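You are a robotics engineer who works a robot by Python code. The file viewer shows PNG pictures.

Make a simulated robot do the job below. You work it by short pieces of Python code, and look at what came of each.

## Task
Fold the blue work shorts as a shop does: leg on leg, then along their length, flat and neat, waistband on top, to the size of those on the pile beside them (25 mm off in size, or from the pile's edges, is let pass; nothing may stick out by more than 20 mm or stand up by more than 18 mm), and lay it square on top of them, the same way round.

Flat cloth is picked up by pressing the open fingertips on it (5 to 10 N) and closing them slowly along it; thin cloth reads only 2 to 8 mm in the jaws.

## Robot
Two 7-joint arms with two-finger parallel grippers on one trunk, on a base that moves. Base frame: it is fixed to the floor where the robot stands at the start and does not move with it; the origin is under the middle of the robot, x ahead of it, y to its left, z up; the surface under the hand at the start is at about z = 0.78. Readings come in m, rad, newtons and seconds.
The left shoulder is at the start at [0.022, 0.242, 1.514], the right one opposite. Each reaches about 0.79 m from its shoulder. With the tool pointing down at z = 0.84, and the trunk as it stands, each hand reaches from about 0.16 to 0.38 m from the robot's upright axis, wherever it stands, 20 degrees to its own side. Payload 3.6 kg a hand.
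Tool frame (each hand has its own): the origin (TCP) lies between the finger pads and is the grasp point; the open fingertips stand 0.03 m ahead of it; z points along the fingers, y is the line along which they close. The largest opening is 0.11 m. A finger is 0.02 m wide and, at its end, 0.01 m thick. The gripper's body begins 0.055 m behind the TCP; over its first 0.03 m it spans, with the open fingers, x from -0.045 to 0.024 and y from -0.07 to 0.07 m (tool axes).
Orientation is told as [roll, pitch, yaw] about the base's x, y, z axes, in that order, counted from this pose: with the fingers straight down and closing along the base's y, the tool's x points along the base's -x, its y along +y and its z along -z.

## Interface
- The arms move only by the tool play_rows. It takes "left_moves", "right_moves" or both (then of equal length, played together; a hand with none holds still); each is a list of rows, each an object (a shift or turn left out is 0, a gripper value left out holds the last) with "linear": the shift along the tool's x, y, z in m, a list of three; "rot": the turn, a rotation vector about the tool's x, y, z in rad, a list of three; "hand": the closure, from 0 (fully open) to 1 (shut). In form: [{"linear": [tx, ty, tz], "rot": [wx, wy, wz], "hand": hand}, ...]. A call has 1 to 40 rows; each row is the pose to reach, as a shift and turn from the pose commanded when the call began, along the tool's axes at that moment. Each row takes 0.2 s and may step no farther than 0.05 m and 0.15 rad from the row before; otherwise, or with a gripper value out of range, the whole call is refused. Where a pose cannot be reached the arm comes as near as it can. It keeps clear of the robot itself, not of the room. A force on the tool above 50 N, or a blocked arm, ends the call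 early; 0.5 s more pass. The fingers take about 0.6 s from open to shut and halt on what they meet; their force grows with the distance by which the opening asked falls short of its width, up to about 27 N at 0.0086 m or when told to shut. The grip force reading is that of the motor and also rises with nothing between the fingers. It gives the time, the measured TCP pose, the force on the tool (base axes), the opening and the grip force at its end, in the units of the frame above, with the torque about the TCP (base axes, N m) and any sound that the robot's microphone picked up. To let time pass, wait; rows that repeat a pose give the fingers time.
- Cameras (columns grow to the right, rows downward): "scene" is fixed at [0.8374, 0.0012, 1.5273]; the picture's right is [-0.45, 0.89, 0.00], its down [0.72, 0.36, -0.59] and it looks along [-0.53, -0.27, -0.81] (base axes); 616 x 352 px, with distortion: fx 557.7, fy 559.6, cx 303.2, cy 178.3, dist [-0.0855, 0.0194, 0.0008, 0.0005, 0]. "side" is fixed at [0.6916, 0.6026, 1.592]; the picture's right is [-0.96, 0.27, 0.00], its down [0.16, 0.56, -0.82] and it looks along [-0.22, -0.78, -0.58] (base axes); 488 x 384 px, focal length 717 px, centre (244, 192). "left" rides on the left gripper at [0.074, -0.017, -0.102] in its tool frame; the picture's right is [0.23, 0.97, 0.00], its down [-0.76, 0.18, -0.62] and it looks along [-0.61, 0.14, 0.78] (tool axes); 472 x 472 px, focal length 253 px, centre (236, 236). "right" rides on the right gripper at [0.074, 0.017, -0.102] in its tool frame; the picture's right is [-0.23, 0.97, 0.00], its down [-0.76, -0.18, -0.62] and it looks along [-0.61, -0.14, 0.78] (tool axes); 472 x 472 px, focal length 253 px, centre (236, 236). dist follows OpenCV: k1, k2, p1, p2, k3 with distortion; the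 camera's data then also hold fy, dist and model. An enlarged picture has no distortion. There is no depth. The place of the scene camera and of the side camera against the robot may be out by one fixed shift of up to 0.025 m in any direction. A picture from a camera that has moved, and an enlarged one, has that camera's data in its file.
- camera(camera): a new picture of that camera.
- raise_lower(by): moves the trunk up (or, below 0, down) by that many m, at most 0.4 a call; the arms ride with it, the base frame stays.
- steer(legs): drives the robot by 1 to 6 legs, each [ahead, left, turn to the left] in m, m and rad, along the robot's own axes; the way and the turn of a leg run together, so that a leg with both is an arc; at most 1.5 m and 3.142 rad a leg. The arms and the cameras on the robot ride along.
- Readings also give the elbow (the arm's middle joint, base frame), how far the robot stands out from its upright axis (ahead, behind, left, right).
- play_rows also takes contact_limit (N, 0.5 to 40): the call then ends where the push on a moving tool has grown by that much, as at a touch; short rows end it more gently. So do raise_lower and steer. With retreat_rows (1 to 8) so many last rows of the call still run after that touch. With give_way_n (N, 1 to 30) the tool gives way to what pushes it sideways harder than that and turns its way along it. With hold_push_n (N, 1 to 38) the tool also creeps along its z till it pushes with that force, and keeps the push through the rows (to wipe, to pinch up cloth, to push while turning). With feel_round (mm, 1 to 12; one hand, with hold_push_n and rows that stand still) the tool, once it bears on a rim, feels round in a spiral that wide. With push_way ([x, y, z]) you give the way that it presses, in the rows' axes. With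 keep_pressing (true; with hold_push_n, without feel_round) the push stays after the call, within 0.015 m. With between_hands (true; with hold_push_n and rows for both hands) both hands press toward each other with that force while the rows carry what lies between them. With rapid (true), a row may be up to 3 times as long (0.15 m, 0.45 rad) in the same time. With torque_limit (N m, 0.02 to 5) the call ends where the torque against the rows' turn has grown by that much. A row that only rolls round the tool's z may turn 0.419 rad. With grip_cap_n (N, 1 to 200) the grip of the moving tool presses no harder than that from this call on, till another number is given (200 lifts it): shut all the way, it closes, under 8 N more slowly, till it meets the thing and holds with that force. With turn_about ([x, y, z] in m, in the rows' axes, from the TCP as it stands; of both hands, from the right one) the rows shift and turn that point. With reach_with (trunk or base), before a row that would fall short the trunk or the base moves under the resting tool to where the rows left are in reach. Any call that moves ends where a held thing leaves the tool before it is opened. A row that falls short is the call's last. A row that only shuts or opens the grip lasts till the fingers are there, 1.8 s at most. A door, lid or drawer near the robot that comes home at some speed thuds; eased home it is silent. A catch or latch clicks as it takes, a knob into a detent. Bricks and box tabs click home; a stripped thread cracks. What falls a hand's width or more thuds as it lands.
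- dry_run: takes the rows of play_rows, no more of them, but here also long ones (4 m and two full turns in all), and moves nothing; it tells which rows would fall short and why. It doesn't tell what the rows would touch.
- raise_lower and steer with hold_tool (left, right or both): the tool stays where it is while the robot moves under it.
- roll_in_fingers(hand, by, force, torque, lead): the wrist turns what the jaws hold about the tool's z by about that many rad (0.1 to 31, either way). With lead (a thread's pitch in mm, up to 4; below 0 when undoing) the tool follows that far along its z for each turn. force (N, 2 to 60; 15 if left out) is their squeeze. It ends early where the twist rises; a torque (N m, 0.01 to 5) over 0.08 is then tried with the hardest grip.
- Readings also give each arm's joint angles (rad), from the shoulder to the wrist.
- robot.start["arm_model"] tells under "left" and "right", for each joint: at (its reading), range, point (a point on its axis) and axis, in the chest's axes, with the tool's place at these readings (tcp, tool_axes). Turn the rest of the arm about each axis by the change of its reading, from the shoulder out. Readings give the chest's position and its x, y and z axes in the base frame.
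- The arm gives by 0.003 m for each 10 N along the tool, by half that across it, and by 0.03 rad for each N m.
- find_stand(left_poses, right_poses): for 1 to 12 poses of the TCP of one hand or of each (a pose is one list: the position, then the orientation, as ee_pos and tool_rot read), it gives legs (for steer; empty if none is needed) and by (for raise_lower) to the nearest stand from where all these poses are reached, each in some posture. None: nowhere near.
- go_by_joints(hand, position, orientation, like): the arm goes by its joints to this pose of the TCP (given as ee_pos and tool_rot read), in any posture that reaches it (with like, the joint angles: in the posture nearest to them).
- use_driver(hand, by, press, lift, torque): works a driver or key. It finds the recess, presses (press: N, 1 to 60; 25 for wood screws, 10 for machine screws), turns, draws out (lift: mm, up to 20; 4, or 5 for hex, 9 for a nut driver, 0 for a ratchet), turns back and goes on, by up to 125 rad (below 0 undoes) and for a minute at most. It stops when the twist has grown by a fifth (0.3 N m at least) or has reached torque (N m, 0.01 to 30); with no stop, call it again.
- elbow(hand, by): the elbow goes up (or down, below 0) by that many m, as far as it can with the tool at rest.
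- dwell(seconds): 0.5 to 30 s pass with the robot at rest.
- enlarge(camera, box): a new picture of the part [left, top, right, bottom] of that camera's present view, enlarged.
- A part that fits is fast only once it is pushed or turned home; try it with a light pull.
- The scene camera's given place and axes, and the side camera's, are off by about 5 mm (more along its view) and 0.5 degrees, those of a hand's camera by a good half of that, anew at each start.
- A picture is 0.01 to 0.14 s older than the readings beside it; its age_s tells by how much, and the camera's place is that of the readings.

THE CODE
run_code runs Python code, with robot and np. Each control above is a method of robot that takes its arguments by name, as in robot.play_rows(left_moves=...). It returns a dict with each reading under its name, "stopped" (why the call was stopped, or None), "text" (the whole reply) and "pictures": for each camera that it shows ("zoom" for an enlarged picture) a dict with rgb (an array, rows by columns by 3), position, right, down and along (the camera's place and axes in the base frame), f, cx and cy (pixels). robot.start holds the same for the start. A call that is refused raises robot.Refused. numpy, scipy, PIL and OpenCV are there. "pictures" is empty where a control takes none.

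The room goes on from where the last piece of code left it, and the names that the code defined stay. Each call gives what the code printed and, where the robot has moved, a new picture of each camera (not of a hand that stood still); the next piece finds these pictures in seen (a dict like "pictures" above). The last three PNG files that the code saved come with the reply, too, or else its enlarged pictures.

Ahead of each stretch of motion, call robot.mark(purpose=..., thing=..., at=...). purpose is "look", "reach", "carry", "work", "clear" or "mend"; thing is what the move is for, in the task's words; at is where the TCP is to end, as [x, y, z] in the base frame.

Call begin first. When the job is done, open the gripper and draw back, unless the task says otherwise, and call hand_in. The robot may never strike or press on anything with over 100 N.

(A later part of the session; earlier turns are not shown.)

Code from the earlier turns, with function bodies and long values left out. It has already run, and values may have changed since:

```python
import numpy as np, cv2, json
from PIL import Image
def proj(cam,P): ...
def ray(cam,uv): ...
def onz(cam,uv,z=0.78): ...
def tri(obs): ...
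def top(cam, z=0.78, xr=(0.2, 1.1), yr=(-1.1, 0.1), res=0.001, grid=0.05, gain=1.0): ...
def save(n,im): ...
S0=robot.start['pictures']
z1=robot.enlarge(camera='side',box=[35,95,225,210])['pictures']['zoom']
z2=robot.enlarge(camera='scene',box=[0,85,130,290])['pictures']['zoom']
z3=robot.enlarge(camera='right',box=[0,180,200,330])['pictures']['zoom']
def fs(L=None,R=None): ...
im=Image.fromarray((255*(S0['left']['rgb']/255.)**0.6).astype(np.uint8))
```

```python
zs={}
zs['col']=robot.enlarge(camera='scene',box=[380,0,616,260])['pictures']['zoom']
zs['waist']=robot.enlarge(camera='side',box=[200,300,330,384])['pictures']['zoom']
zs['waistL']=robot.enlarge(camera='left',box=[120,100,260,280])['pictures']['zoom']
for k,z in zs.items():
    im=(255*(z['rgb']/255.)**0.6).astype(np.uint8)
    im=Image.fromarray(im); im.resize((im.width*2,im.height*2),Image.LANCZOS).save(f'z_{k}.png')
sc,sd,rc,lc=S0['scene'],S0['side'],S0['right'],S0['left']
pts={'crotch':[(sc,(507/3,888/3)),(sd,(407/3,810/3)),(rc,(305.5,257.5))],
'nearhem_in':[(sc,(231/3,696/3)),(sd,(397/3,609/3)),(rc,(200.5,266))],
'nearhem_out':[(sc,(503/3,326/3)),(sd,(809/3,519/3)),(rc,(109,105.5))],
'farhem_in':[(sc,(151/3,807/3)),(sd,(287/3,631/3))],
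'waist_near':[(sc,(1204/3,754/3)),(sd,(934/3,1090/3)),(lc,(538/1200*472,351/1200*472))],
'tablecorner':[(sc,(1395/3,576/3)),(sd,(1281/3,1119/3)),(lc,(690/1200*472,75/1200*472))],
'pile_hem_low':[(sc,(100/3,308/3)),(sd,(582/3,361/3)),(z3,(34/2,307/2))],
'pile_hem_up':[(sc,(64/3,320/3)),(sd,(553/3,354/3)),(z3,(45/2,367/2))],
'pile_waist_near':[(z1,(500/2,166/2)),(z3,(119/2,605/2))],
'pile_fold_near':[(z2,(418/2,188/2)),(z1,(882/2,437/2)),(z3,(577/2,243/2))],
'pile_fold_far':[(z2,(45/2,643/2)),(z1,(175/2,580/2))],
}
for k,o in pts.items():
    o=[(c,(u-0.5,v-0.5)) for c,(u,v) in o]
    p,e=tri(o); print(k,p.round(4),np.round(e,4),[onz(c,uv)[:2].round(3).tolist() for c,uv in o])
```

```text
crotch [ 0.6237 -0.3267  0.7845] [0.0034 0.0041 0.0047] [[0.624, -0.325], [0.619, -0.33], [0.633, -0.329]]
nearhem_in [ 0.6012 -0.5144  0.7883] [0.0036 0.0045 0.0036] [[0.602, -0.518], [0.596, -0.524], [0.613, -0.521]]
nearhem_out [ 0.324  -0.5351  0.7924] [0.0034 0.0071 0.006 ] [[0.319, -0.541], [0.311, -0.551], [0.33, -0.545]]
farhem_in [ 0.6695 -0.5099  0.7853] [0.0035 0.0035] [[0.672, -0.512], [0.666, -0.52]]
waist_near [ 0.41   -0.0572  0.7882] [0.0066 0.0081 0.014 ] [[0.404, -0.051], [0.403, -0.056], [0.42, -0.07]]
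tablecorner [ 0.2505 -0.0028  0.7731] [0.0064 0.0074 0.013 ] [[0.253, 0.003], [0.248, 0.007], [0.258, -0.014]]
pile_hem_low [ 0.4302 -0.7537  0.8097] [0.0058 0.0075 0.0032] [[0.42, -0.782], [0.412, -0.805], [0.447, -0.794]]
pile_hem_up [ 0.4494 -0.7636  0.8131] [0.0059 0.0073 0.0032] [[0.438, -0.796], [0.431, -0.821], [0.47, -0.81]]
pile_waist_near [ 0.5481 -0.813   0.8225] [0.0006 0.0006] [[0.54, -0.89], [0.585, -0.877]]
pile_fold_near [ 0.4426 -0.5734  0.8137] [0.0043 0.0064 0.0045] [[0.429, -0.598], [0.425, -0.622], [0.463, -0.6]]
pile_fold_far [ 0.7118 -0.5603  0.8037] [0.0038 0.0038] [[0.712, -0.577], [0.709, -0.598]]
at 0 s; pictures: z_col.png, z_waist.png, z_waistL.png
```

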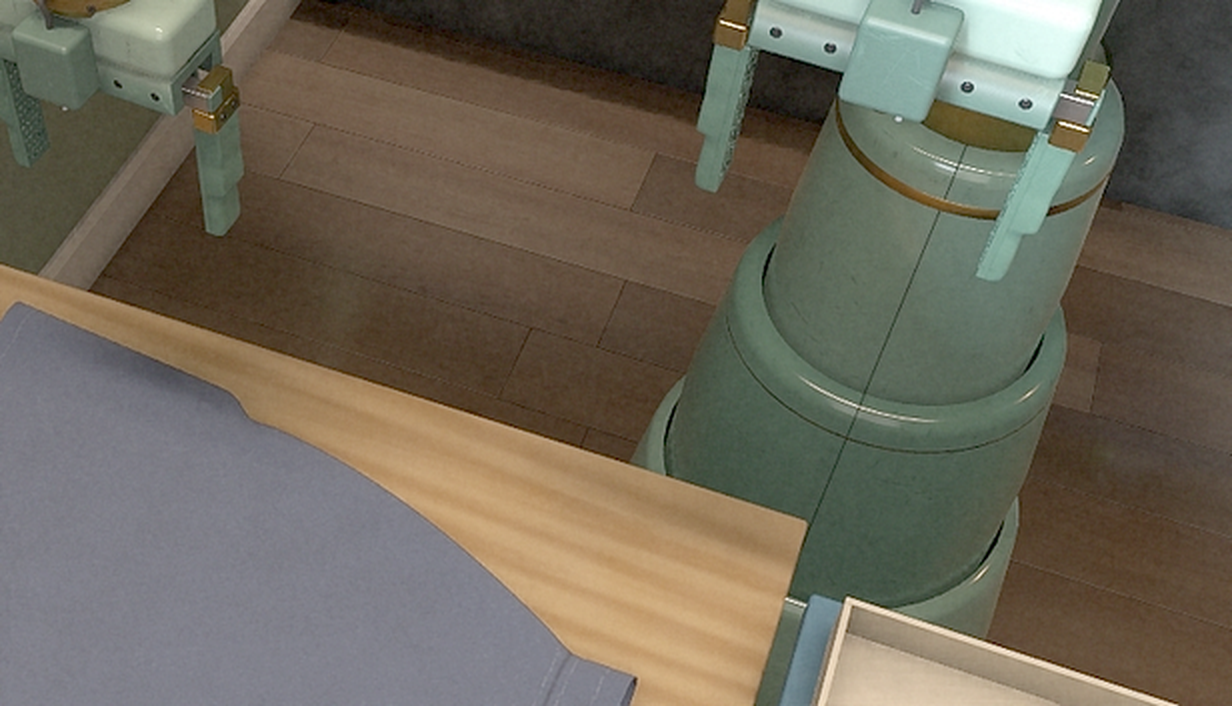

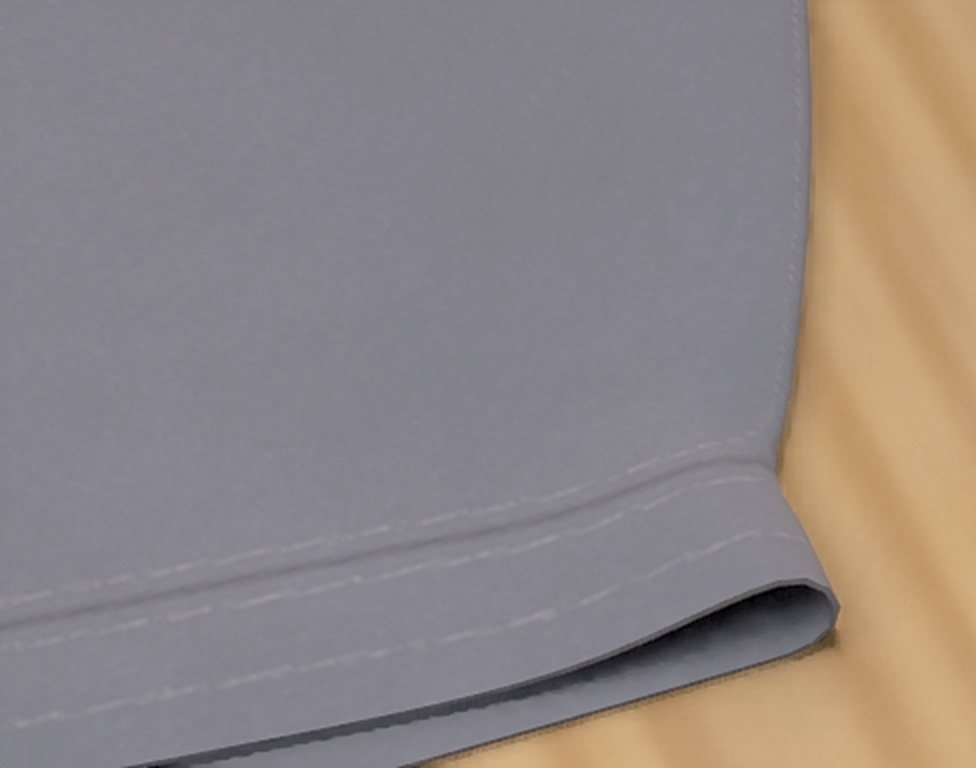

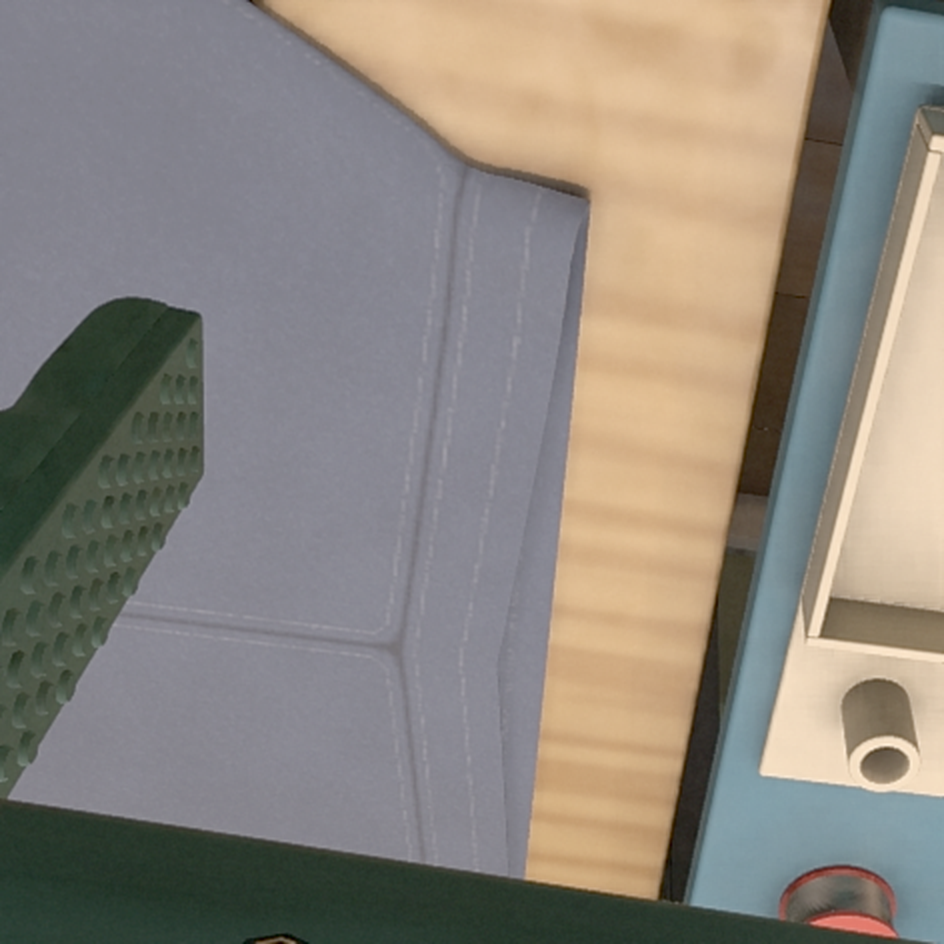

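```python
from scipy.spatial.transform import Rotation as Rot
from scipy.optimize import least_squares, minimize
# column silhouettes
cz=zs['col']
def axis_dist(cam,uv):
    o,d=ray(cam,uv); t=-(o[:2]-[0.0015,0.0004])@d[:2]/(d[:2]@d[:2]); p=o+t*d
    return np.round([np.linalg.norm(p[:2]-[0.0015,0.0004]),p[2]],3)
for nm,uv in dict(topL=(836,105),topR=(1123,130),s1L=(782,220),s1R=(1060,305),s2L=(735,275),s2R=(1066,360),s2Lb=(670,440),s2Rb=(1005,530),s3L=(655,420),s3R=(1018,530),neckR=(1108,30)).items():
    print(nm,axis_dist(cz,(uv[0]/2,uv[1]/2)))
AM=robot.start['arm_model']
R0=np.diag([-1.,1,-1])
def rpy2R(r): return Rot.from_euler('xyz',r).as_matrix()@R0
def R2rpy(R): return Rot.from_matrix(R@R0.T).as_euler('xyz')
def rodr(a,t):
    K=np.array([[0,-a[2],a[1]],[a[2],0,-a[0]],[-a[1],a[0],0]]); return np.eye(3)+np.sin(t)*K+(1-np.cos(t))*K@K
MM={h:dict(at=np.array(AM[h]['at']),P=np.array(AM[h]['point']),A=np.array(AM[h]['axis'])/np.linalg.norm(AM[h]['axis'],axis=1)[:,None],tcp=np.array(AM[h]['tcp']),R=np.array(AM[h]['tool_axes']).T,rng=np.array(AM[h]['range'])) for h in ['left','right']}
def fk(h,q):
    m=MM[h]; R=np.eye(3); t=np.zeros(3); pts=[]; ax=[]
    for i in range(7):
        pts.append(R@m['P'][i]+t); ax.append(R@m['A'][i])
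        Ri=rodr(m['A'][i],q[i]-m['at'][i])
        t=t+R@(m['P'][i]-Ri@m['P'][i]); R=R@Ri
    return R@m['tcp']+t,R@m['R'],np.array(pts),np.array(ax)
for h in MM:
    p,R,pts_,ax=fk(h,MM[h]['at'])
    print(h,np.linalg.norm(pts_[3]-pts_[1]),np.linalg.norm(pts_[5]-pts_[3]),np.linalg.norm(p-pts_[5]), R2rpy(R))
    q=MM[h]['at'].copy(); 
    for e in [0.035,0.1,0.2,0.3,0.4,0.6,2.0,2.5]:
        q[3]=e; pts_=fk(h,q)[2]; print(e,round(np.linalg.norm(pts_[5]-pts_[1]),4),end='; ')
    print()
```

```text
topL [0.079 0.894]
topR [0.089 0.937]
s1L [0.091 0.788]
s1R [0.105 0.795]
s2L [0.112 0.727]
s2R [0.126 0.755]
s2Lb [0.128 0.521]
s2Rb [0.149 0.571]
s3L [0.145 0.546]
s3R [0.157 0.58 ]
neckR [0.056 0.995]
left 0.3133730524470794 0.28947936023143345 0.19001770970096443 [-0.00638056 -0.0119112  -0.003312  ]
0.035 0.601; 0.1 0.6022; 0.2 0.6028; 0.3 0.602; 0.4 0.5997; 0.6 0.5905; 2.0 0.3737; 2.5 0.2455; 
right 0.3133005426104462 0.28945103212806134 0.19000507887948678 [-0.003776   -0.0062848   0.00826214]
0.035 0.6008; 0.1 0.6021; 0.2 0.6027; 0.3 0.6019; 0.4 0.5996; 0.6 0.5904; 2.0 0.3738; 2.5 0.2456;
at 0 s; pictures: none, as the robot has not moved
```

```python
import time
t0=time.time()
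for x in [0.50,0.56,0.58,0.60,0.62,0.64,0.66,0.68,0.72]:
    print(x, repr(fs(R=[[x,-0.242,0.81,0,0,0]])), round(time.time()-t0,1))
cur={'left':(np.array(robot.start['left_ee_pos']),rpy2R(robot.start['left_tool_rot'])),'right':(np.array(robot.start['right_ee_pos']),rpy2R(robot.start['right_tool_rot']))}
def row(h,p,R,hand=None,ref=None):
    p0,Rc=ref if ref is not None else cur[h]
    d={'linear':(Rc.T@(np.array(p)-p0)).tolist(),'rot':Rot.from_matrix(Rc.T@R).as_rotvec().tolist()}
    if hand is not None: d['hand']=float(hand)
    return d
for x in [0.55,0.62,0.7,0.9]:
    r=robot.dry_run(right_moves=[row('right',[x,-0.242,0.81],R0)])
    print(x,r['text'])
```

```text
0.5 'legs: []\nby: -0.3' 0.1
0.56 'legs: []\nby: -0.4' 0.3
0.58 'legs: []\nby: -0.5' 0.5
0.6 'legs: []\nby: -0.5' 0.6
0.62 'legs: []\nby: -0.5' 0.8
0.64 'legs: []\nby: -0.6' 1.0
0.66 'legs: []\nby: -0.6' 1.2
0.68 'legs: [[0.0, 0.0, 0.262]]\nby: -0.5' 1.4
0.72 'legs: [[0.0, 0.0, 0.524]]\nby: -0.5' 1.6
0.55 right hand would fall short: row 1 (row 1: the arm is stretched; short by 0.161 m and 0.0 rad; the last pose is in reach with the trunk moved by -0.3 m; with reach_with the robot looks for a place from which the rows are in reach)
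0.62 right hand would fall short: row 1 (row 1: the arm is stretched; short by 0.214 m and 0.0 rad; the last pose is in reach with the trunk moved by -0.4 m; with reach_with the robot looks for a place from which the rows are in reach)
0.7 right hand would fall short: row 1 (row 1: the arm is stretched; short by 0.278 m and 0.0 rad; the last pose is in reach with the trunk moved by -0.5 m; with reach_with the robot looks for a place from which the rows are in reach)
0.9 right hand would fall short: row 1 (row 1: the arm is stretched; short by 0.453 m and 0.0 rad; no clear posture reaches the last pose from here; it does with the base 0.45 m ahead and 0.0 to the left and the trunk moved by -0.15; with reach_with the robot looks for a place from which the rows are in reach)
at 0 s; pictures: scene, side
```

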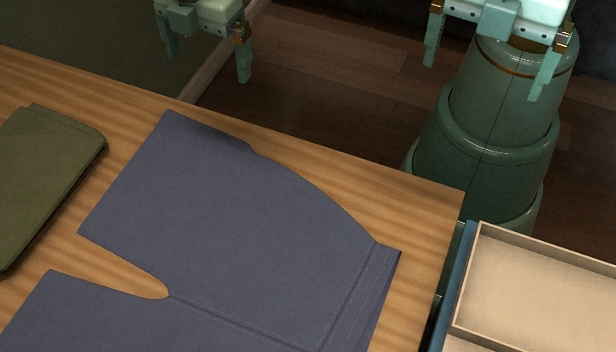

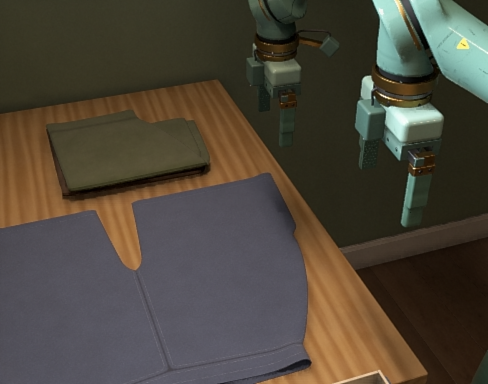

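```python
import re
for z in [0.81,0.95]:
  out=[]
  for x in np.arange(0.40,0.90,0.02):
    r=robot.dry_run(right_moves=[row('right',[x,-0.242,z],R0)])['text']
    m=re.search(r'in reach with the trunk moved by (-?[\d.]+)',r)
    out.append((round(x,2),m.group(1) if m else r[60:220]))
  print(z); 
  for o in out: print('  ',o)
```

```text
0.81
   (np.float64(0.4), '-0.1')
   (np.float64(0.42), '-0.15')
   (np.float64(0.44), '-0.15')
   (np.float64(0.46), '-0.15')
   (np.float64(0.48), '-0.2')
   (np.float64(0.5), '-0.2')
   (np.float64(0.52), '-0.25')
   (np.float64(0.54), '-0.25')
   (np.float64(0.56), '-0.3')
   (np.float64(0.58), '-0.3')
   (np.float64(0.6), '-0.35')
   (np.float64(0.62), '-0.4')
   (np.float64(0.64), '-0.4')
   (np.float64(0.66), '-0.45')
   (np.float64(0.68), '-0.5')
   (np.float64(0.7), '-0.5')
   (np.float64(0.72), '-0.55')
   (np.float64(0.74), '-0.6')
   (np.float64(0.76), '-0.55')
   (np.float64(0.78), '-0.6')
   (np.float64(0.8), 'hed; short by 0.364 m and 0.0 rad; no clear posture reaches the last pose from here; it does with the base 0.3 m ahead and 0.0 to the left and the trunk moved b')
   (np.float64(0.82), 'hed; short by 0.381 m and 0.0 rad; no clear posture reaches the last pose from here; it does with the base 0.3 m ahead and 0.0 to the left and the trunk moved b')
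   (np.float64(0.84), 'hed; short by 0.399 m and 0.0 rad; no clear posture reaches the last pose from here; it does with the base 0.3 m ahead and 0.0 to the left and the trunk moved b')
   (np.float64(0.86), 'hed; short by 0.417 m and 0.0 rad; no clear posture reaches the last pose from here; it does with the base 0.3 m ahead and 0.0 to the left and the trunk moved b')
   (np.float64(0.88), 'hed; short by 0.435 m and 0.0 rad; no clear posture reaches the last pose from here; it does with the base 0.3 m ahead and 0.0 to the left and the trunk moved b')
0.95
   (np.float64(0.4), '')
   (np.float64(0.42), '')
   (np.float64(0.44), '')
   (np.float64(0.46), '')
   (np.float64(0.48), '')
   (np.float64(0.5), '-0.1')
   (np.float64(0.52), '-0.15')
   (np.float64(0.54), '-0.15')
   (np.float64(0.56), '-0.2')
   (np.float64(0.58), '-0.25')
   (np.float64(0.6), '-0.3')
   (np.float64(0.62), '-0.3')
   (np.float64(0.64), '-0.35')
   (np.float64(0.66), '-0.3')
   (np.float64(0.68), '-0.35')
   (np.float64(0.7), '-0.4')
   (np.float64(0.72), '-0.5')
   (np.float64(0.74), '-0.55')
   (np.float64(0.76), 'hed; short by 0.268 m and 0.0 rad; no clear posture reaches the last pose from here; it does with the base 0.2 m ahead and 0.0 to the left and the trunk moved b')
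   (np.float64(0.78), 'hed; short by 0.288 m and 0.0 rad; no clear posture reaches the last pose from here; it does with the base 0.2 m ahead and 0.0 to the left and the trunk moved b')
   (np.float64(0.8), 'hed; short by 0.307 m and 0.0 rad; no clear posture reaches the last pose from here; it does with the base 0.2 m ahead and 0.0 to the left and the trunk moved b')
   (np.float64(0.82), 'hed; short by 0.326 m and 0.0 rad; no clear posture reaches the last pose from here; it does with the base 0.2 m ahead and 0.0 to the left and the trunk moved b')
   (np.float64(0.84), 'hed; short by 0.346 m and 0.0 rad; no clear posture reaches the last pose from here; it does with the base 0.3 m ahead and 0.0 to the left and the trunk moved b')
   (np.float64(0.86), 'hed; short by 0.365 m and 0.0 rad; no clear posture reaches the last pose from here; it does with the base 0.3 m ahead and 0.0 to the left and the trunk moved b')
   (np.float64(0.88), 'hed; short by 0.385 m and 0.0 rad; no clear posture reaches the last pose from here; it does with the base 0.3 m ahead and 0.0 to the left and the trunk moved b')
at 0 s; pictures: scene, side
```

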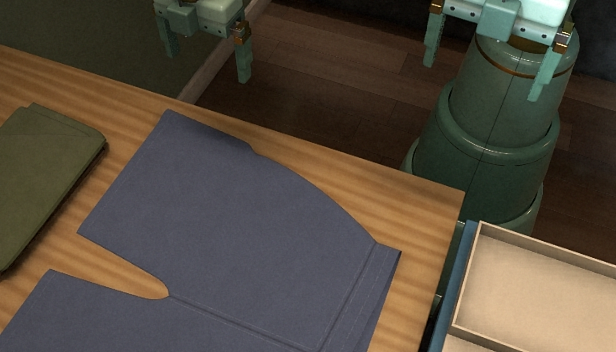

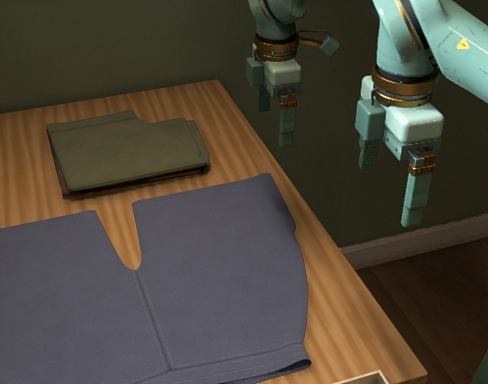

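```python
res={}
for h in ['L','R']:
  for x in [0.74,0.78,0.82,0.86,0.90,0.93]:
    for y in [0.1,-0.05,-0.2,-0.35,-0.5,-0.65,-0.8]:
        t=fs(**{h:[[x,y,0.81,0,0,0]]}).replace('\n',' ')
        res.setdefault(t,[]).append((h,x,y))
for k,v in res.items(): print(k,v)
for pit in [-0.2,-0.35,-0.5,-0.7,-0.9]:
    s,c=np.sin(-pit),np.cos(pit)
    print(pit,fs(L=[[0.785-0.03*s,-0.05,0.78+0.03*c,0,pit,0]],R=[[0.935-0.03*s,-0.46,0.78+0.03*c,0,pit,0]]).replace('\n',' '))
print(rpy2R([0,-0.5,0]))
```

```text
legs: [[0.0, 0.0, -0.524]] by: -0.5 [('L', 0.74, 0.1)]
legs: [[0.15, -0.3, 0.0], [0.0, 0.0, -0.262]] by: -0.4 [('L', 0.74, -0.05), ('L', 0.74, -0.2), ('L', 0.78, -0.05)]
legs: [[0.15, -0.375, 0.0], [0.0, 0.0, -0.262]] by: -0.4 [('L', 0.74, -0.35), ('L', 0.78, -0.2)]
legs: [[0.15, -0.6, 0.0], [0.0, 0.0, -0.262]] by: -0.4 [('L', 0.74, -0.5)]
legs: [[0.225, -0.675, 0.0], [0.0, 0.0, -0.262]] by: -0.3 [('L', 0.74, -0.65)]
legs: [[0.15, -0.525, 0.0], [0.0, 0.0, -1.047]] by: -0.4 [('L', 0.74, -0.8), ('L', 0.82, -0.65), ('L', 0.86, -0.5), ('L', 0.9, -0.5), ('L', 0.93, -0.5)]
legs: [[0.0, 0.075, 0.0], [0.0, 0.0, -1.047]] by: -0.6 [('L', 0.78, 0.1)]
legs: [[0.075, -0.225, 0.0], [0.0, 0.0, -1.047]] by: -0.4 [('L', 0.78, -0.35)]
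legs: [[0.15, -0.3, 0.0], [0.0, 0.0, -1.047]] by: -0.4 [('L', 0.78, -0.5), ('L', 0.82, -0.05), ('L', 0.82, -0.35), ('L', 0.82, -0.5), ('L', 0.86, -0.05), ('L', 0.86, -0.2), ('L', 0.86, -0.35), ('L', 0.9, -0.05), ('L', 0.9, -0.2), ('L', 0.9, -0.35), ('L', 0.93, -0.2), ('L', 0.93, -0.35)]
legs: [[0.15, -0.6, 0.0], [0.0, 0.0, -0.524]] by: -0.4 [('L', 0.78, -0.65)]
legs: [[0.15, -0.6, 0.0], [0.0, 0.0, -1.047]] by: -0.4 [('L', 0.78, -0.8), ('L', 0.82, -0.8), ('L', 0.86, -0.65)]
legs: [[0.075, 0.225, 0.0], [0.0, 0.0, -1.047]] by: -0.5 [('L', 0.82, 0.1)]
legs: [[0.15, -0.3, 0.0], [0.0, 0.0, -1.047]] by: -0.3 [('L', 0.82, -0.2)]
legs: [[0.225, 0.3, 0.0], [0.0, 0.0, -1.571]] by: -0.3 [('L', 0.86, 0.1), ('L', 0.9, 0.1), ('L', 0.93, 0.1)]
legs: [[0.225, -0.675, 0.0], [0.0, 0.0, -1.047]] by: -0.3 [('L', 0.86, -0.8), ('L', 0.9, -0.65), ('L', 0.93, -0.65)]
legs: [[0.225, -0.675, 0.0], [0.0, 0.0, -1.571]] by: -0.3 [('L', 0.9, -0.8), ('L', 0.93, -0.8)]
legs: None by: None [('L', 0.93, -0.05), ('R', 0.93, -0.05)]
legs: [[0.075, 0.225, 0.0], [0.0, 0.0, 0.262]] by: -0.5 [('R', 0.74, 0.1)]
legs: [[0.0, 0.075, 0.0], [0.0, 0.0, 0.524]] by: -0.6 [('R', 0.74, -0.05)]
legs: [[0.0, 0.0, 0.524]] by: -0.5 [('R', 0.74, -0.2)]
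legs: [[0.075, -0.225, 0.0], [0.0, 0.0, 0.524]] by: -0.4 [('R', 0.74, -0.35), ('R', 0.74, -0.5)]
legs: [[0.15, -0.375, 0.0], [0.0, 0.0, 0.262]] by: -0.4 [('R', 0.74, -0.65)]
legs: [[0.15, -0.45, 0.0], [0.0, 0.0, 0.262]] by: -0.4 [('R', 0.74, -0.8)]
legs: [[0.225, 0.3, 0.0], [0.0, 0.0, 0.262]] by: -0.3 [('R', 0.78, 0.1)]
legs: [[0.075, 0.225, 0.0], [0.0, 0.0, 0.524]] by: -0.5 [('R', 0.78, -0.05)]
legs: [[0.075, -0.225, 0.0], [0.0, 0.0, 1.047]] by: -0.4 [('R', 0.78, -0.2), ('R', 0.82, -0.2)]
legs: [[0.15, -0.3, 0.0], [0.0, 0.0, 0.524]] by: -0.4 [('R', 0.78, -0.35), ('R', 0.78, -0.5), ('R', 0.78, -0.65), ('R', 0.82, -0.35), ('R', 0.82, -0.5), ('R', 0.86, -0.35), ('R', 0.86, -0.5), ('R', 0.9, -0.35), ('R', 0.9, -0.5)]
legs: [[0.15, -0.525, 0.0], [0.0, 0.0, 0.262]] by: -0.4 [('R', 0.78, -0.8)]
legs: [[0.225, 0.3, 0.0], [0.0, 0.0, 0.524]] by: -0.3 [('R', 0.82, 0.1), ('R', 0.82, -0.05), ('R', 0.86, 0.1), ('R', 0.86, -0.05), ('R', 0.9, 0.1), ('R', 0.9, -0.05), ('R', 0.93, 0.1)]
legs: [[0.15, -0.525, 0.0], [0.0, 0.0, 0.524]] by: -0.4 [('R', 0.82, -0.65)]
legs: [[0.225, -0.675, 0.0], [0.0, 0.0, 0.262]] by: -0.4 [('R', 0.82, -0.8), ('R', 0.86, -0.8)]
legs: [[0.15, -0.3, 0.0], [0.0, 0.0, 1.571]] by: -0.4 [('R', 0.86, -0.2), ('R', 0.9, -0.2), ('R', 0.93, -0.2)]
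legs: [[0.15, -0.6, 0.0], [0.0, 0.0, 1.047]] by: -0.4 [('R', 0.86, -0.65)]
legs: [[0.225, -0.675, 0.0], [0.0, 0.0, 1.047]] by: -0.3 [('R', 0.9, -0.65), ('R', 0.9, -0.8), ('R', 0.93, -0.65), ('R', 0.93, -0.8)]
legs: [[0.15, -0.375, 0.0], [0.0, 0.0, 1.571]] by: -0.4 [('R', 0.93, -0.35)]
legs: [[0.225, -0.675, 0.0], [0.0, 0.0, 1.571]] by: -0.3 [('R', 0.93, -0.5)]
-0.2 legs: None by: None
-0.35 legs: None by: None
-0.5 legs: [[0.15, -0.375, 0.0], [0.0, 0.0, 0.262]] by: -0.4
-0.7 legs: [[0.15, -0.375, 0.0], [0.0, 0.0, 0.262]] by: -0.4
-0.9 legs: [[0.15, -0.375, 0.0], [0.0, 0.0, 0.262]] by: -0.4
[[-0.87758256  0.          0.47942554]
 [ 0.          1.          0.        ]
 [-0.47942554  0.         -0.87758256]]
at 0 s; pictures: scene, side
```

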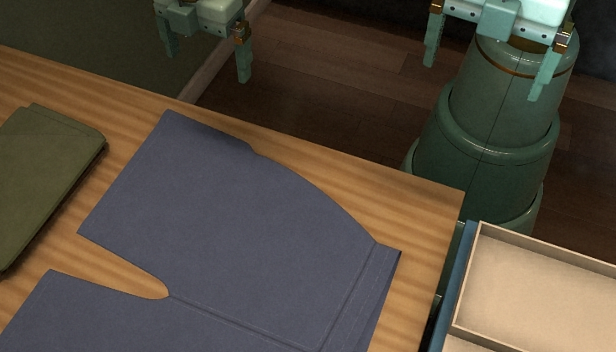

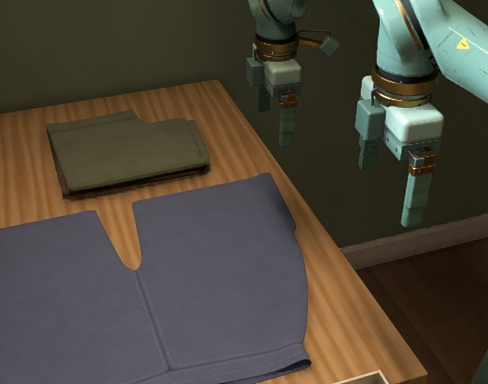

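```python
for uv in [(545/3,300/3),(583/3,312/3),(815/3,2/3)]: print('scene floor',onz(sc,uv,0.0).round(3))
for uv in [(1072/3,808/3),(1463/3,714/3)]: print('side floor',onz(sd,uv,0.0).round(3))
for uv in [(655/3,238/3),(0,342/3),(1281/3,1119/3)]: print('side table',onz(sd,uv,0.78).round(3))
def chest_of(x,y,hd,z,bow):
    Rb=Rot.from_euler('z',hd).as_matrix()
    return np.array([x,y,0])+Rb@np.array([0.55*np.sin(bow),0,z]),Rb@Rot.from_euler('y',bow).as_matrix()
def ik(h,p,R,chest,q0,w=0.02):
    c,Rc=chest; pl=Rc.T@(np.array(p)-c); Rl=Rc.T@R; m=MM[h]; q=np.array(q0,float)
    for it in range(100):
        pp,RR,P,A=fk(h,q)
        e=np.r_[pl-pp,0.3*Rot.from_matrix(Rl@RR.T).as_rotvec()]
        if np.linalg.norm(e)<1e-4: break
        J=np.vstack([np.cross(A,pp-P).T,0.3*A.T])
        free=np.ones(7,bool)
        for _ in range(3):
            Jf=J*free; dq=Jf.T@np.linalg.solve(Jf@Jf.T+w*w*np.eye(6),e)
            bad=((q+dq<m['rng'][:,0]+0.03)|(q+dq>m['rng'][:,1]-0.03))&free
            if not bad.any(): break
            free&=~bad
        q=np.clip(q+dq*min(1,0.3/max(1e-9,np.abs(dq).max())),m['rng'][:,0]+0.03,m['rng'][:,1]-0.03)
    return q,np.linalg.norm(e),c+Rc@P[3]
for h in ['left','right']:
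    q=np.array(robot.start[h+'_joint angles']); p,R=cur[h]
    for dz in np.arange(0,0.41,0.05):
        q,e,el=ik(h,p,R,chest_of(0,0,0,1.514-dz,max(0,dz-0.25)*0.6),q)
        print(h,round(dz,2),q.round(2),round(e,4),el.round(2))
```

```text
scene floor [-0.282 -1.082  0.   ]
scene floor [-0.286 -1.027  0.   ]
scene floor [-0.975 -1.072  0.   ]
side floor [-0.163 -1.026  0.   ]
side floor [-0.67  -1.054  0.   ]
side table [ 0.308 -0.988  0.78 ]
side table [ 0.837 -0.953  0.78 ]
side table [0.248 0.008 0.78 ]
left 0.0 [ 0.42 -0.15 -0.81  1.53  1.17 -2.47  1.83] 0.0001 [0.16 0.17 1.24]
left 0.05 [ 0.52 -0.13 -0.86  1.63  1.57 -2.78  2.2 ] 0.0 [0.19 0.18 1.21]
left 0.1 [ 0.78 -0.02 -1.04  1.7   1.95 -2.77  2.49] 0.0 [0.25 0.21 1.2 ]
left 0.15 [ 0.98  0.02 -1.11  1.74  2.17 -2.74  2.62] 0.0 [0.29 0.22 1.2 ]
left 0.2 [ 1.16  0.03 -1.15  1.75  2.34 -2.69  2.68] 0.0 [0.31 0.23 1.2 ]
left 0.25 [ 1.33  0.04 -1.16  1.74  2.48 -2.66  2.71] 0.0001 [0.33 0.23 1.2 ]
left 0.3 [ 1.52  0.04 -1.16  1.75  2.63 -2.61  2.76] 0.0 [0.35 0.23 1.2 ]
left 0.35 [ 1.71  0.04 -1.15  1.73  2.77 -2.58  2.79] 0.0 [0.36 0.23 1.2 ]
left 0.4 [ 2.01  0.07 -1.26  1.69  2.82 -2.33  2.58] 0.0 [0.36 0.24 1.23]
right 0.0 [ 1.07  0.97 -1.91  1.41  1.58 -0.92  0.82] 0.0001 [ 0.19 -0.48  1.41]
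right 0.05 [ 1.18  1.07 -1.91  1.57  1.6  -1.05  0.9 ] 0.0 [ 0.18 -0.5   1.39]
right 0.1 [ 1.28  1.15 -1.9   1.7   1.66 -1.18  0.95] 0.0001 [ 0.16 -0.52  1.36]
right 0.15 [ 1.39  1.23 -1.88  1.81  1.75 -1.32  1.  ] 0.0001 [ 0.15 -0.53  1.33]
right 0.2 [ 1.5   1.28 -1.85  1.88  1.86 -1.48  1.05] 0.0001 [ 0.13 -0.53  1.3 ]
right 0.25 [ 1.61  1.32 -1.82  1.93  1.99 -1.64  1.1 ] 0.0001 [ 0.13 -0.54  1.26]
right 0.3 [ 1.74  1.38 -1.77  2.02  2.14 -1.82  1.2 ] 0.0 [ 0.12 -0.54  1.22]
right 0.35 [ 1.88  1.42 -1.71  2.07  2.32 -2.02  1.31] 0.0 [ 0.13 -0.55  1.18]
right 0.4 [ 2.03  1.44 -1.66  2.09  2.55 -2.24  1.46] 0.0 [ 0.13 -0.55  1.14]
at 0 s; pictures: none, as the robot has not moved
```

```python
from scipy.spatial.transform import Slerp
ST=dict(robot.start)
def upd(r,show=True):
    for k,v in r.items():
        if k not in('pictures',): ST[k]=v
    for h in ['left','right']:
        cur[h]=(np.array(ST[h+'_ee_pos'],float),rpy2R(ST[h+'_tool_rot']))
    if show: print(r['text'])
    return r
HAND={'left':0.0,'right':0.0}
def ease(n):
    t=np.arange(1,n+1)/n
    return 0.35*t+0.65*(0.5-0.5*np.cos(np.pi*t))
def dense(h,way,start=None,smooth=True):
    # way: list of (p,R); returns a densely sampled, corner-rounded path
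    p0,Ra=start if start is not None else cur[h]
    P=np.array([p0]+[w[0] for w in way],float); Rs=Rot.from_matrix([Ra]+[w[1] for w in way])
    return P,Rs
def plan(ways,step=0.04,rstep=0.12,n=None,hands=None,sm=0.08):
    # ways: {hand:[(p,R),...]} with equal counts; hands move in step
    D={h:dense(h,w) for h,w in ways.items()}
    k=len(next(iter(ways.values())))
    seg=np.zeros(k)
    for P,Rs in D.values():
        seg=np.maximum(seg,np.maximum(np.linalg.norm(np.diff(P,axis=0),axis=1)/step,(Rs[:-1].inv()*Rs[1:]).magnitude()/rstep))
    seg=np.maximum(seg,1e-4); T=np.r_[0,np.cumsum(seg)]/seg.sum()
    if n is None: n=max(2,int(np.ceil(seg.sum()*1.2)))
    s=np.clip(ease(n),0,1); out={}
    for h,(P,Rs) in D.items():
        sl=Slerp(T,Rs); L=[]
        for i,si in enumerate(s):
            wv=min(sm,si,1-si); ss=np.clip(si+np.linspace(-wv,wv,9),0,1)
            p=np.array([np.interp(ss,T,P[:,j]).mean() for j in range(3)])
            hd=None
            if hands and h in hands:
                hd=HAND[h]+(hands[h]-HAND[h])*min(1,(i+1)/max(1,0.6*n))
            L.append((p,sl(si).as_matrix(),hd))
        out[h]=L
    return out
def rows_of(pl): return {h+'_moves':[row(h,p,R,hd) for p,R,hd in L] for h,L in pl.items()}
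def dry(pl): return robot.dry_run(**rows_of(pl))['text']
def play(pl,show=True,**kw):
    r=robot.play_rows(**rows_of(pl),**kw)
    for h,L in pl.items():
        for p,R,hd in L:
            if hd is not None: HAND[h]=hd
    return upd(r,show)
def RR(roll,pitch,yaw): return rpy2R([roll,pitch,yaw])
Rt=RR(0,-0.5,-0.19)
pl=plan({'left':[([0.53,0.15,1.04],Rt)],'right':[([0.55,-0.29,1.02],Rt)]},hands={'left':0.55,'right':0.55})
print(len(pl['left']),dry(pl))
robot.mark(purpose='reach',thing='far leg of the blue work shorts',at=[0.92,-0.46,0.81])
r=play(pl)
PIC={'a':r['pictures']}
r=upd(robot.raise_lower(by=-0.4,hold_tool='both'))
```

```text
9 every row is in reach
t: 2.5
left_ee_pos: [0.5297, 0.15, 1.04]
left_tool_rot: [0.0, -0.497, -0.19]
left_contact_force: [0.6, -0.1, -0.5]
left_wrist_torque: [0.01, 0.04, -0.01]
left_gripper_width: 0.0497
left_finger_force: 0.0
left_joint angles: [0.579, 0.323, -0.881, 1.229, 0.71, -1.164, 0.845]
left_elbow: [0.202, 0.319, 1.2689]
right_ee_pos: [0.5496, -0.2906, 1.0202]
right_tool_rot: [0.003, -0.497, -0.192]
right_contact_force: [0.1, -0.1, 0.0]
right_wrist_torque: [0.05, 0.02, -0.02]
right_gripper_width: 0.0493
right_finger_force: 0.1
right_joint angles: [1.038, 0.557, -1.782, 1.059, 0.965, -0.764, 1.443]
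right_elbow: [0.259, -0.3819, 1.3648]
left joints allow a turn about the tool's z of: [4.887, -2.793]
right joints allow a turn about the tool's z of: [2.967, -4.887]
trunk travel left (down, up): [-0.627, 0.136]
robot x, y, heading: [0.0015, 0.0004, 0.003]
stands out: [0.58, 0.27, 0.4, 0.46]
chest position: [0.002, -0.0004, 1.5136]
chest axes: [[1.0, 0.0, -0.0047], [0.0, 1.0, 0.0004], [0.0047, -0.0004, 1.0]]
t: 8.9
left_ee_pos: [0.5297, 0.1508, 1.0402]
left_tool_rot: [0.002, -0.502, -0.191]
left_contact_force: [0.6, 0.0, -0.6]
left_wrist_torque: [-0.01, 0.04, -0.02]
left_gripper_width: 0.0497
left_finger_force: 0.0
left_joint angles: [1.457, 0.571, -0.827, 2.049, 2.059, -2.517, 1.936]
left_elbow: [0.364, 0.3919, 1.0411]
right_ee_pos: [0.5499, -0.29, 1.0203]
right_tool_rot: [0.002, -0.499, -0.195]
right_contact_force: [0.0, -0.1, -0.1]
right_wrist_torque: [0.05, 0.01, -0.03]
right_gripper_width: 0.0493
right_finger_force: 0.0
right_joint angles: [1.988, 1.033, -1.56, 2.012, 1.843, -1.805, 1.738]
right_elbow: [0.2787, -0.4949, 1.1481]
trunk travel left (down, up): [-0.227, 0.536]
robot x, y, heading: [0.0015, 0.0004, 0.003]
stands out: [0.58, 0.27, 0.47, 0.56]
chest position: [0.0789, -0.0003, 1.1159]
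chest axes: [[0.9758, 0.0, -0.2186], [0.0, 1.0, 0.0], [0.2186, 0.0, 0.9758]]
at 9 s; pictures: scene, right, left, side
```

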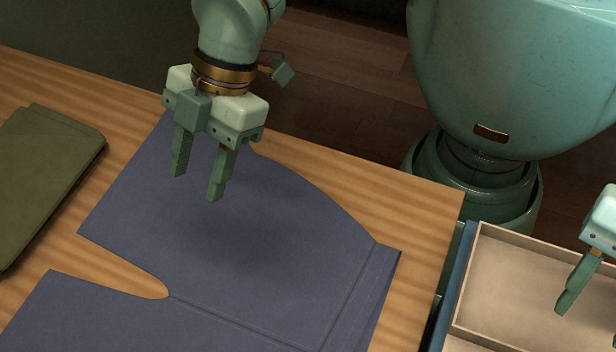

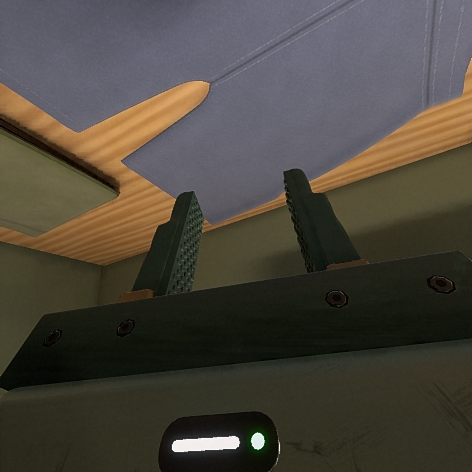

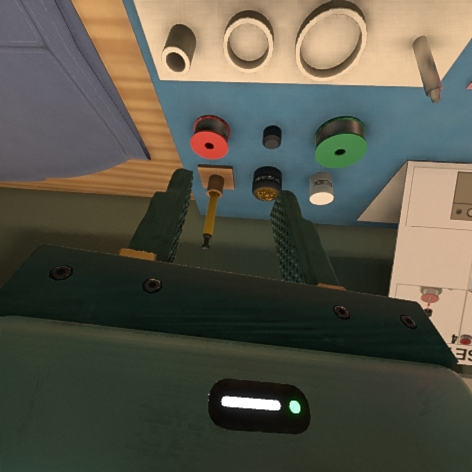

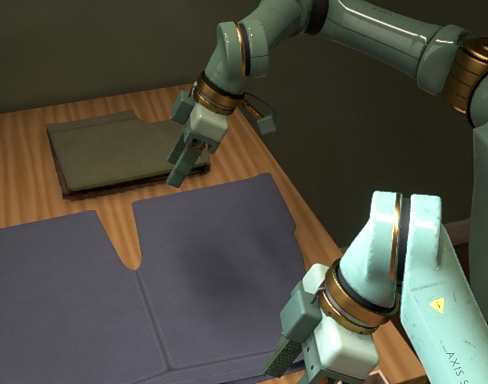

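```python
PIC['b']=dict(seen); STb=dict(ST)
def big(im,s=2,g=0.7):
    im=Image.fromarray((255*(im/255.)**g).astype(np.uint8)); return np.array(im.resize((int(im.width*s),int(im.height*s)),Image.LANCZOS))
save('a.png',top(seen['right'],z=0.782,xr=(0.4,1.1),yr=(-0.95,0.15),gain=1.3))
save('b.png',big(seen['left']['rgb'],2.5))
zc=robot.enlarge(camera='scene',box=[380,0,616,260])['pictures']['zoom']
save('c.png',big(zc['rgb'],2))
```

```text
at 9 s; pictures: a.png, b.png, c.png
```

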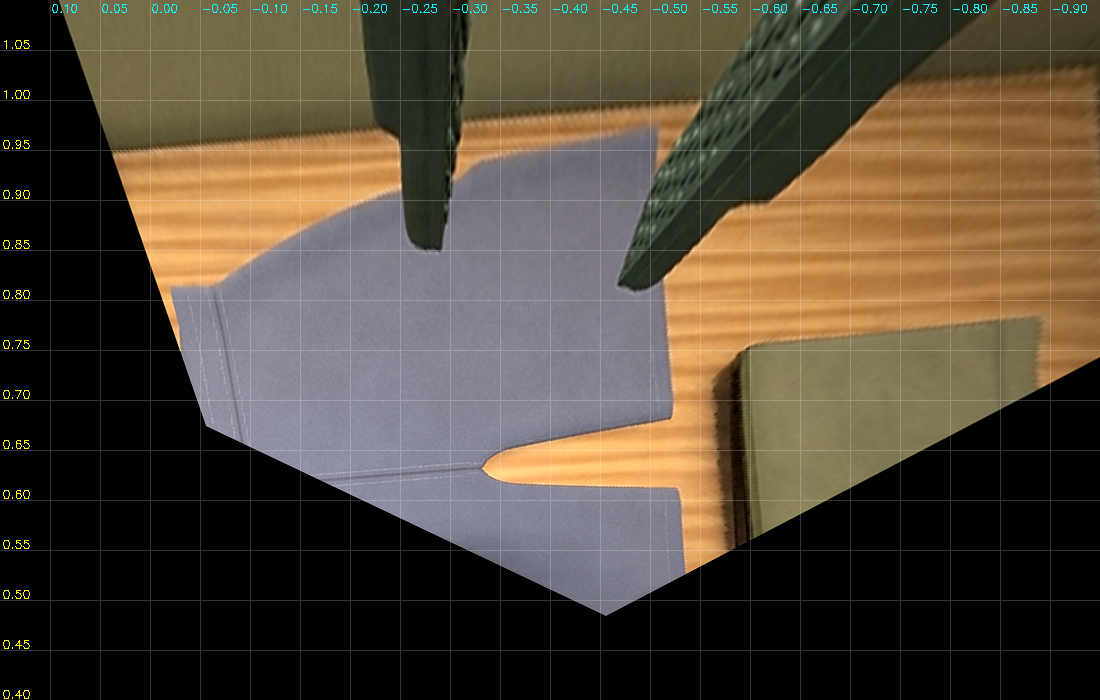

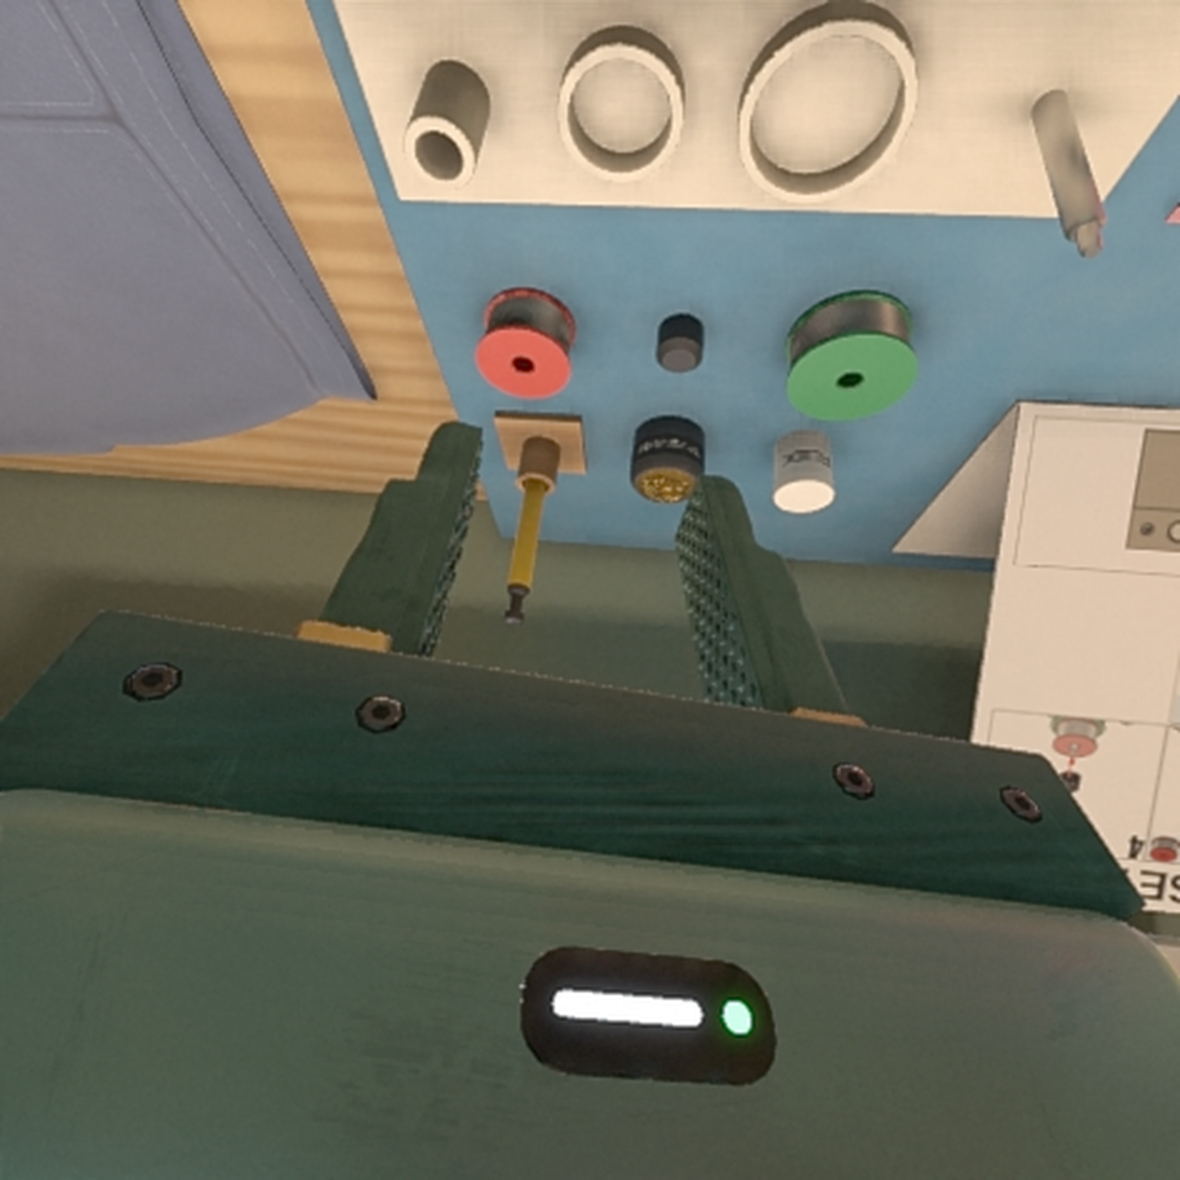

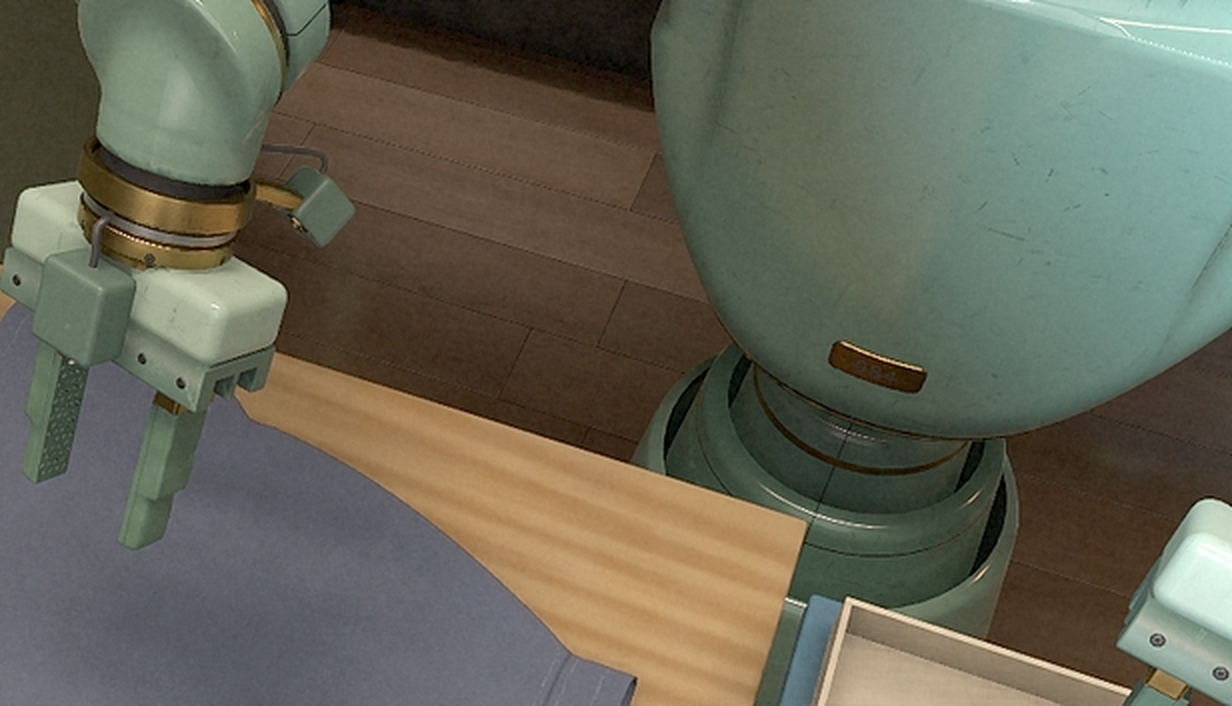

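```python
r=upd(robot.steer(legs=[[-0.005,-0.22,0.0],[0.168,-0.15,0.27]]))
```

```text
t: 17.8
left_ee_pos: [0.6501, -0.0596, 1.0397]
left_tool_rot: [0.002, -0.501, 0.079]
left_contact_force: [0.7, 0.2, -0.6]
left_wrist_torque: [-0.02, 0.05, -0.02]
left_gripper_width: 0.0497
left_finger_force: 0.0
left_joint angles: [1.456, 0.569, -0.827, 2.049, 2.058, -2.517, 1.936]
left_elbow: [0.4261, 0.1292, 1.0401]
right_ee_pos: [0.7873, -0.4787, 1.0199]
right_tool_rot: [0.0, -0.499, 0.073]
right_contact_force: [0.1, 0.0, -0.1]
right_wrist_torque: [0.03, 0.02, -0.03]
right_gripper_width: 0.0493
right_finger_force: 0.0
right_joint angles: [1.988, 1.033, -1.56, 2.009, 1.843, -1.805, 1.737]
right_elbow: [0.5801, -0.748, 1.1479]
trunk travel left (down, up): [-0.229, 0.534]
robot x, y, heading: [0.179, -0.3465, 0.269]
stands out: [0.58, 0.3, 0.47, 0.56]
chest position: [0.2557, -0.3244, 1.1159]
chest axes: [[0.9406, 0.2594, -0.2191], [-0.2658, 0.964, 0.0002], [0.2112, 0.0581, 0.9757]]
at 18 s; pictures: scene, right, left, side
```

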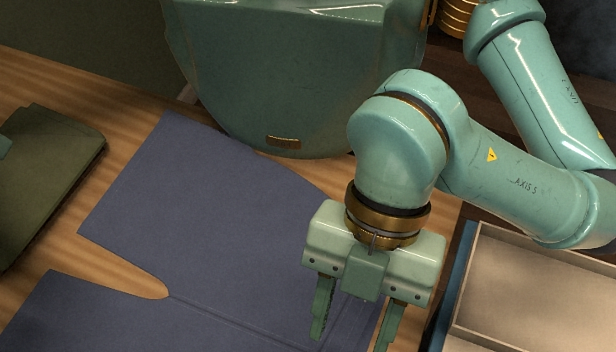

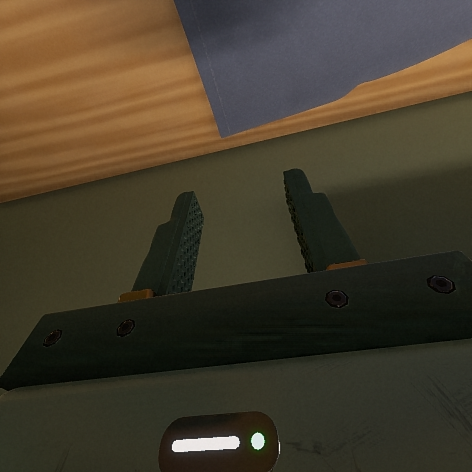

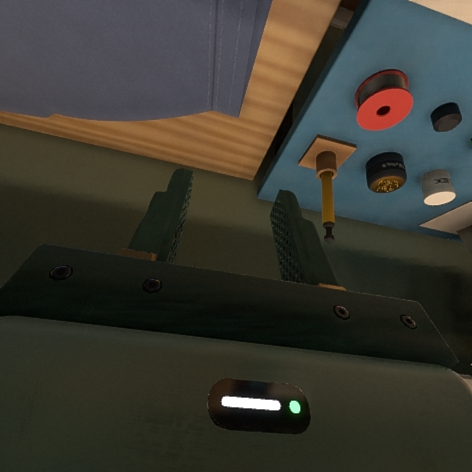

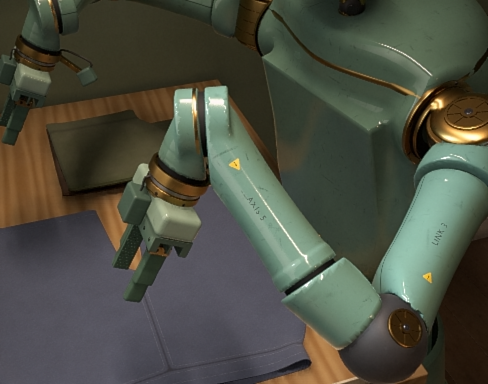

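```python
PIC['c']=dict(seen); STc=dict(ST)
a=top(seen['right'],z=0.782,xr=(0.78,1.05),yr=(-0.6,-0.2),res=0.0005,grid=0.02,gain=1.5)
b=top(seen['left'],z=0.785,xr=(0.68,0.98),yr=(-0.3,0.15),res=0.0005,grid=0.02,gain=1.5)
save('a.png',a); save('b.png',b)
print('pump top',tri([(PIC['b']['left'],(514/2.5,622/2.5)),(PIC['c']['left'],(329.5,241))]))
print('pump base',tri([(PIC['b']['left'],(495/2.5,412/2.5)),(PIC['c']['left'],(317,135))]))
print('waist corner',tri([(PIC['b']['left'],(375/2.5,398/2.5)),(PIC['c']['left'],(238,117))]))
print('hem corner',tri([(PIC['b']['right'],(207,222)),(PIC['c']['right'],(221.5,137))]))
print('crotch',tri([(PIC['b']['right'],(209.5,83)),(S0['right'],(305,257))]))
print('near hem in',tri([(PIC['b']['right'],(78,131.5)),(S0['right'],(200,265.5))]))
```

```text
pump top (array([0.79310646, 0.09589586, 0.95909957]), [np.float64(0.0003671246124822722), np.float64(0.0003671246124820641)])
pump base (array([0.76573991, 0.06349471, 0.81921394]), [np.float64(0.0008453207534770877), np.float64(0.0008453207534771109)])
waist corner (array([ 0.80659319, -0.04077784,  0.78549792]), [np.float64(0.0012150399621834898), np.float64(0.001215039962183501)])
hem corner (array([ 0.94546785, -0.50050141,  0.79199611]), [np.float64(0.006950516085528857), np.float64(0.006950516085528723)])
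crotch (array([ 0.62984609, -0.33010501,  0.78408681]), [np.float64(0.0009050104972092656), np.float64(0.0009050104972092177)])
near hem in (array([ 0.60748127, -0.51878093,  0.7871582 ]), [np.float64(0.0010297427976531522), np.float64(0.0010297427976531592)])
at 18 s; pictures: a.png, b.png
```

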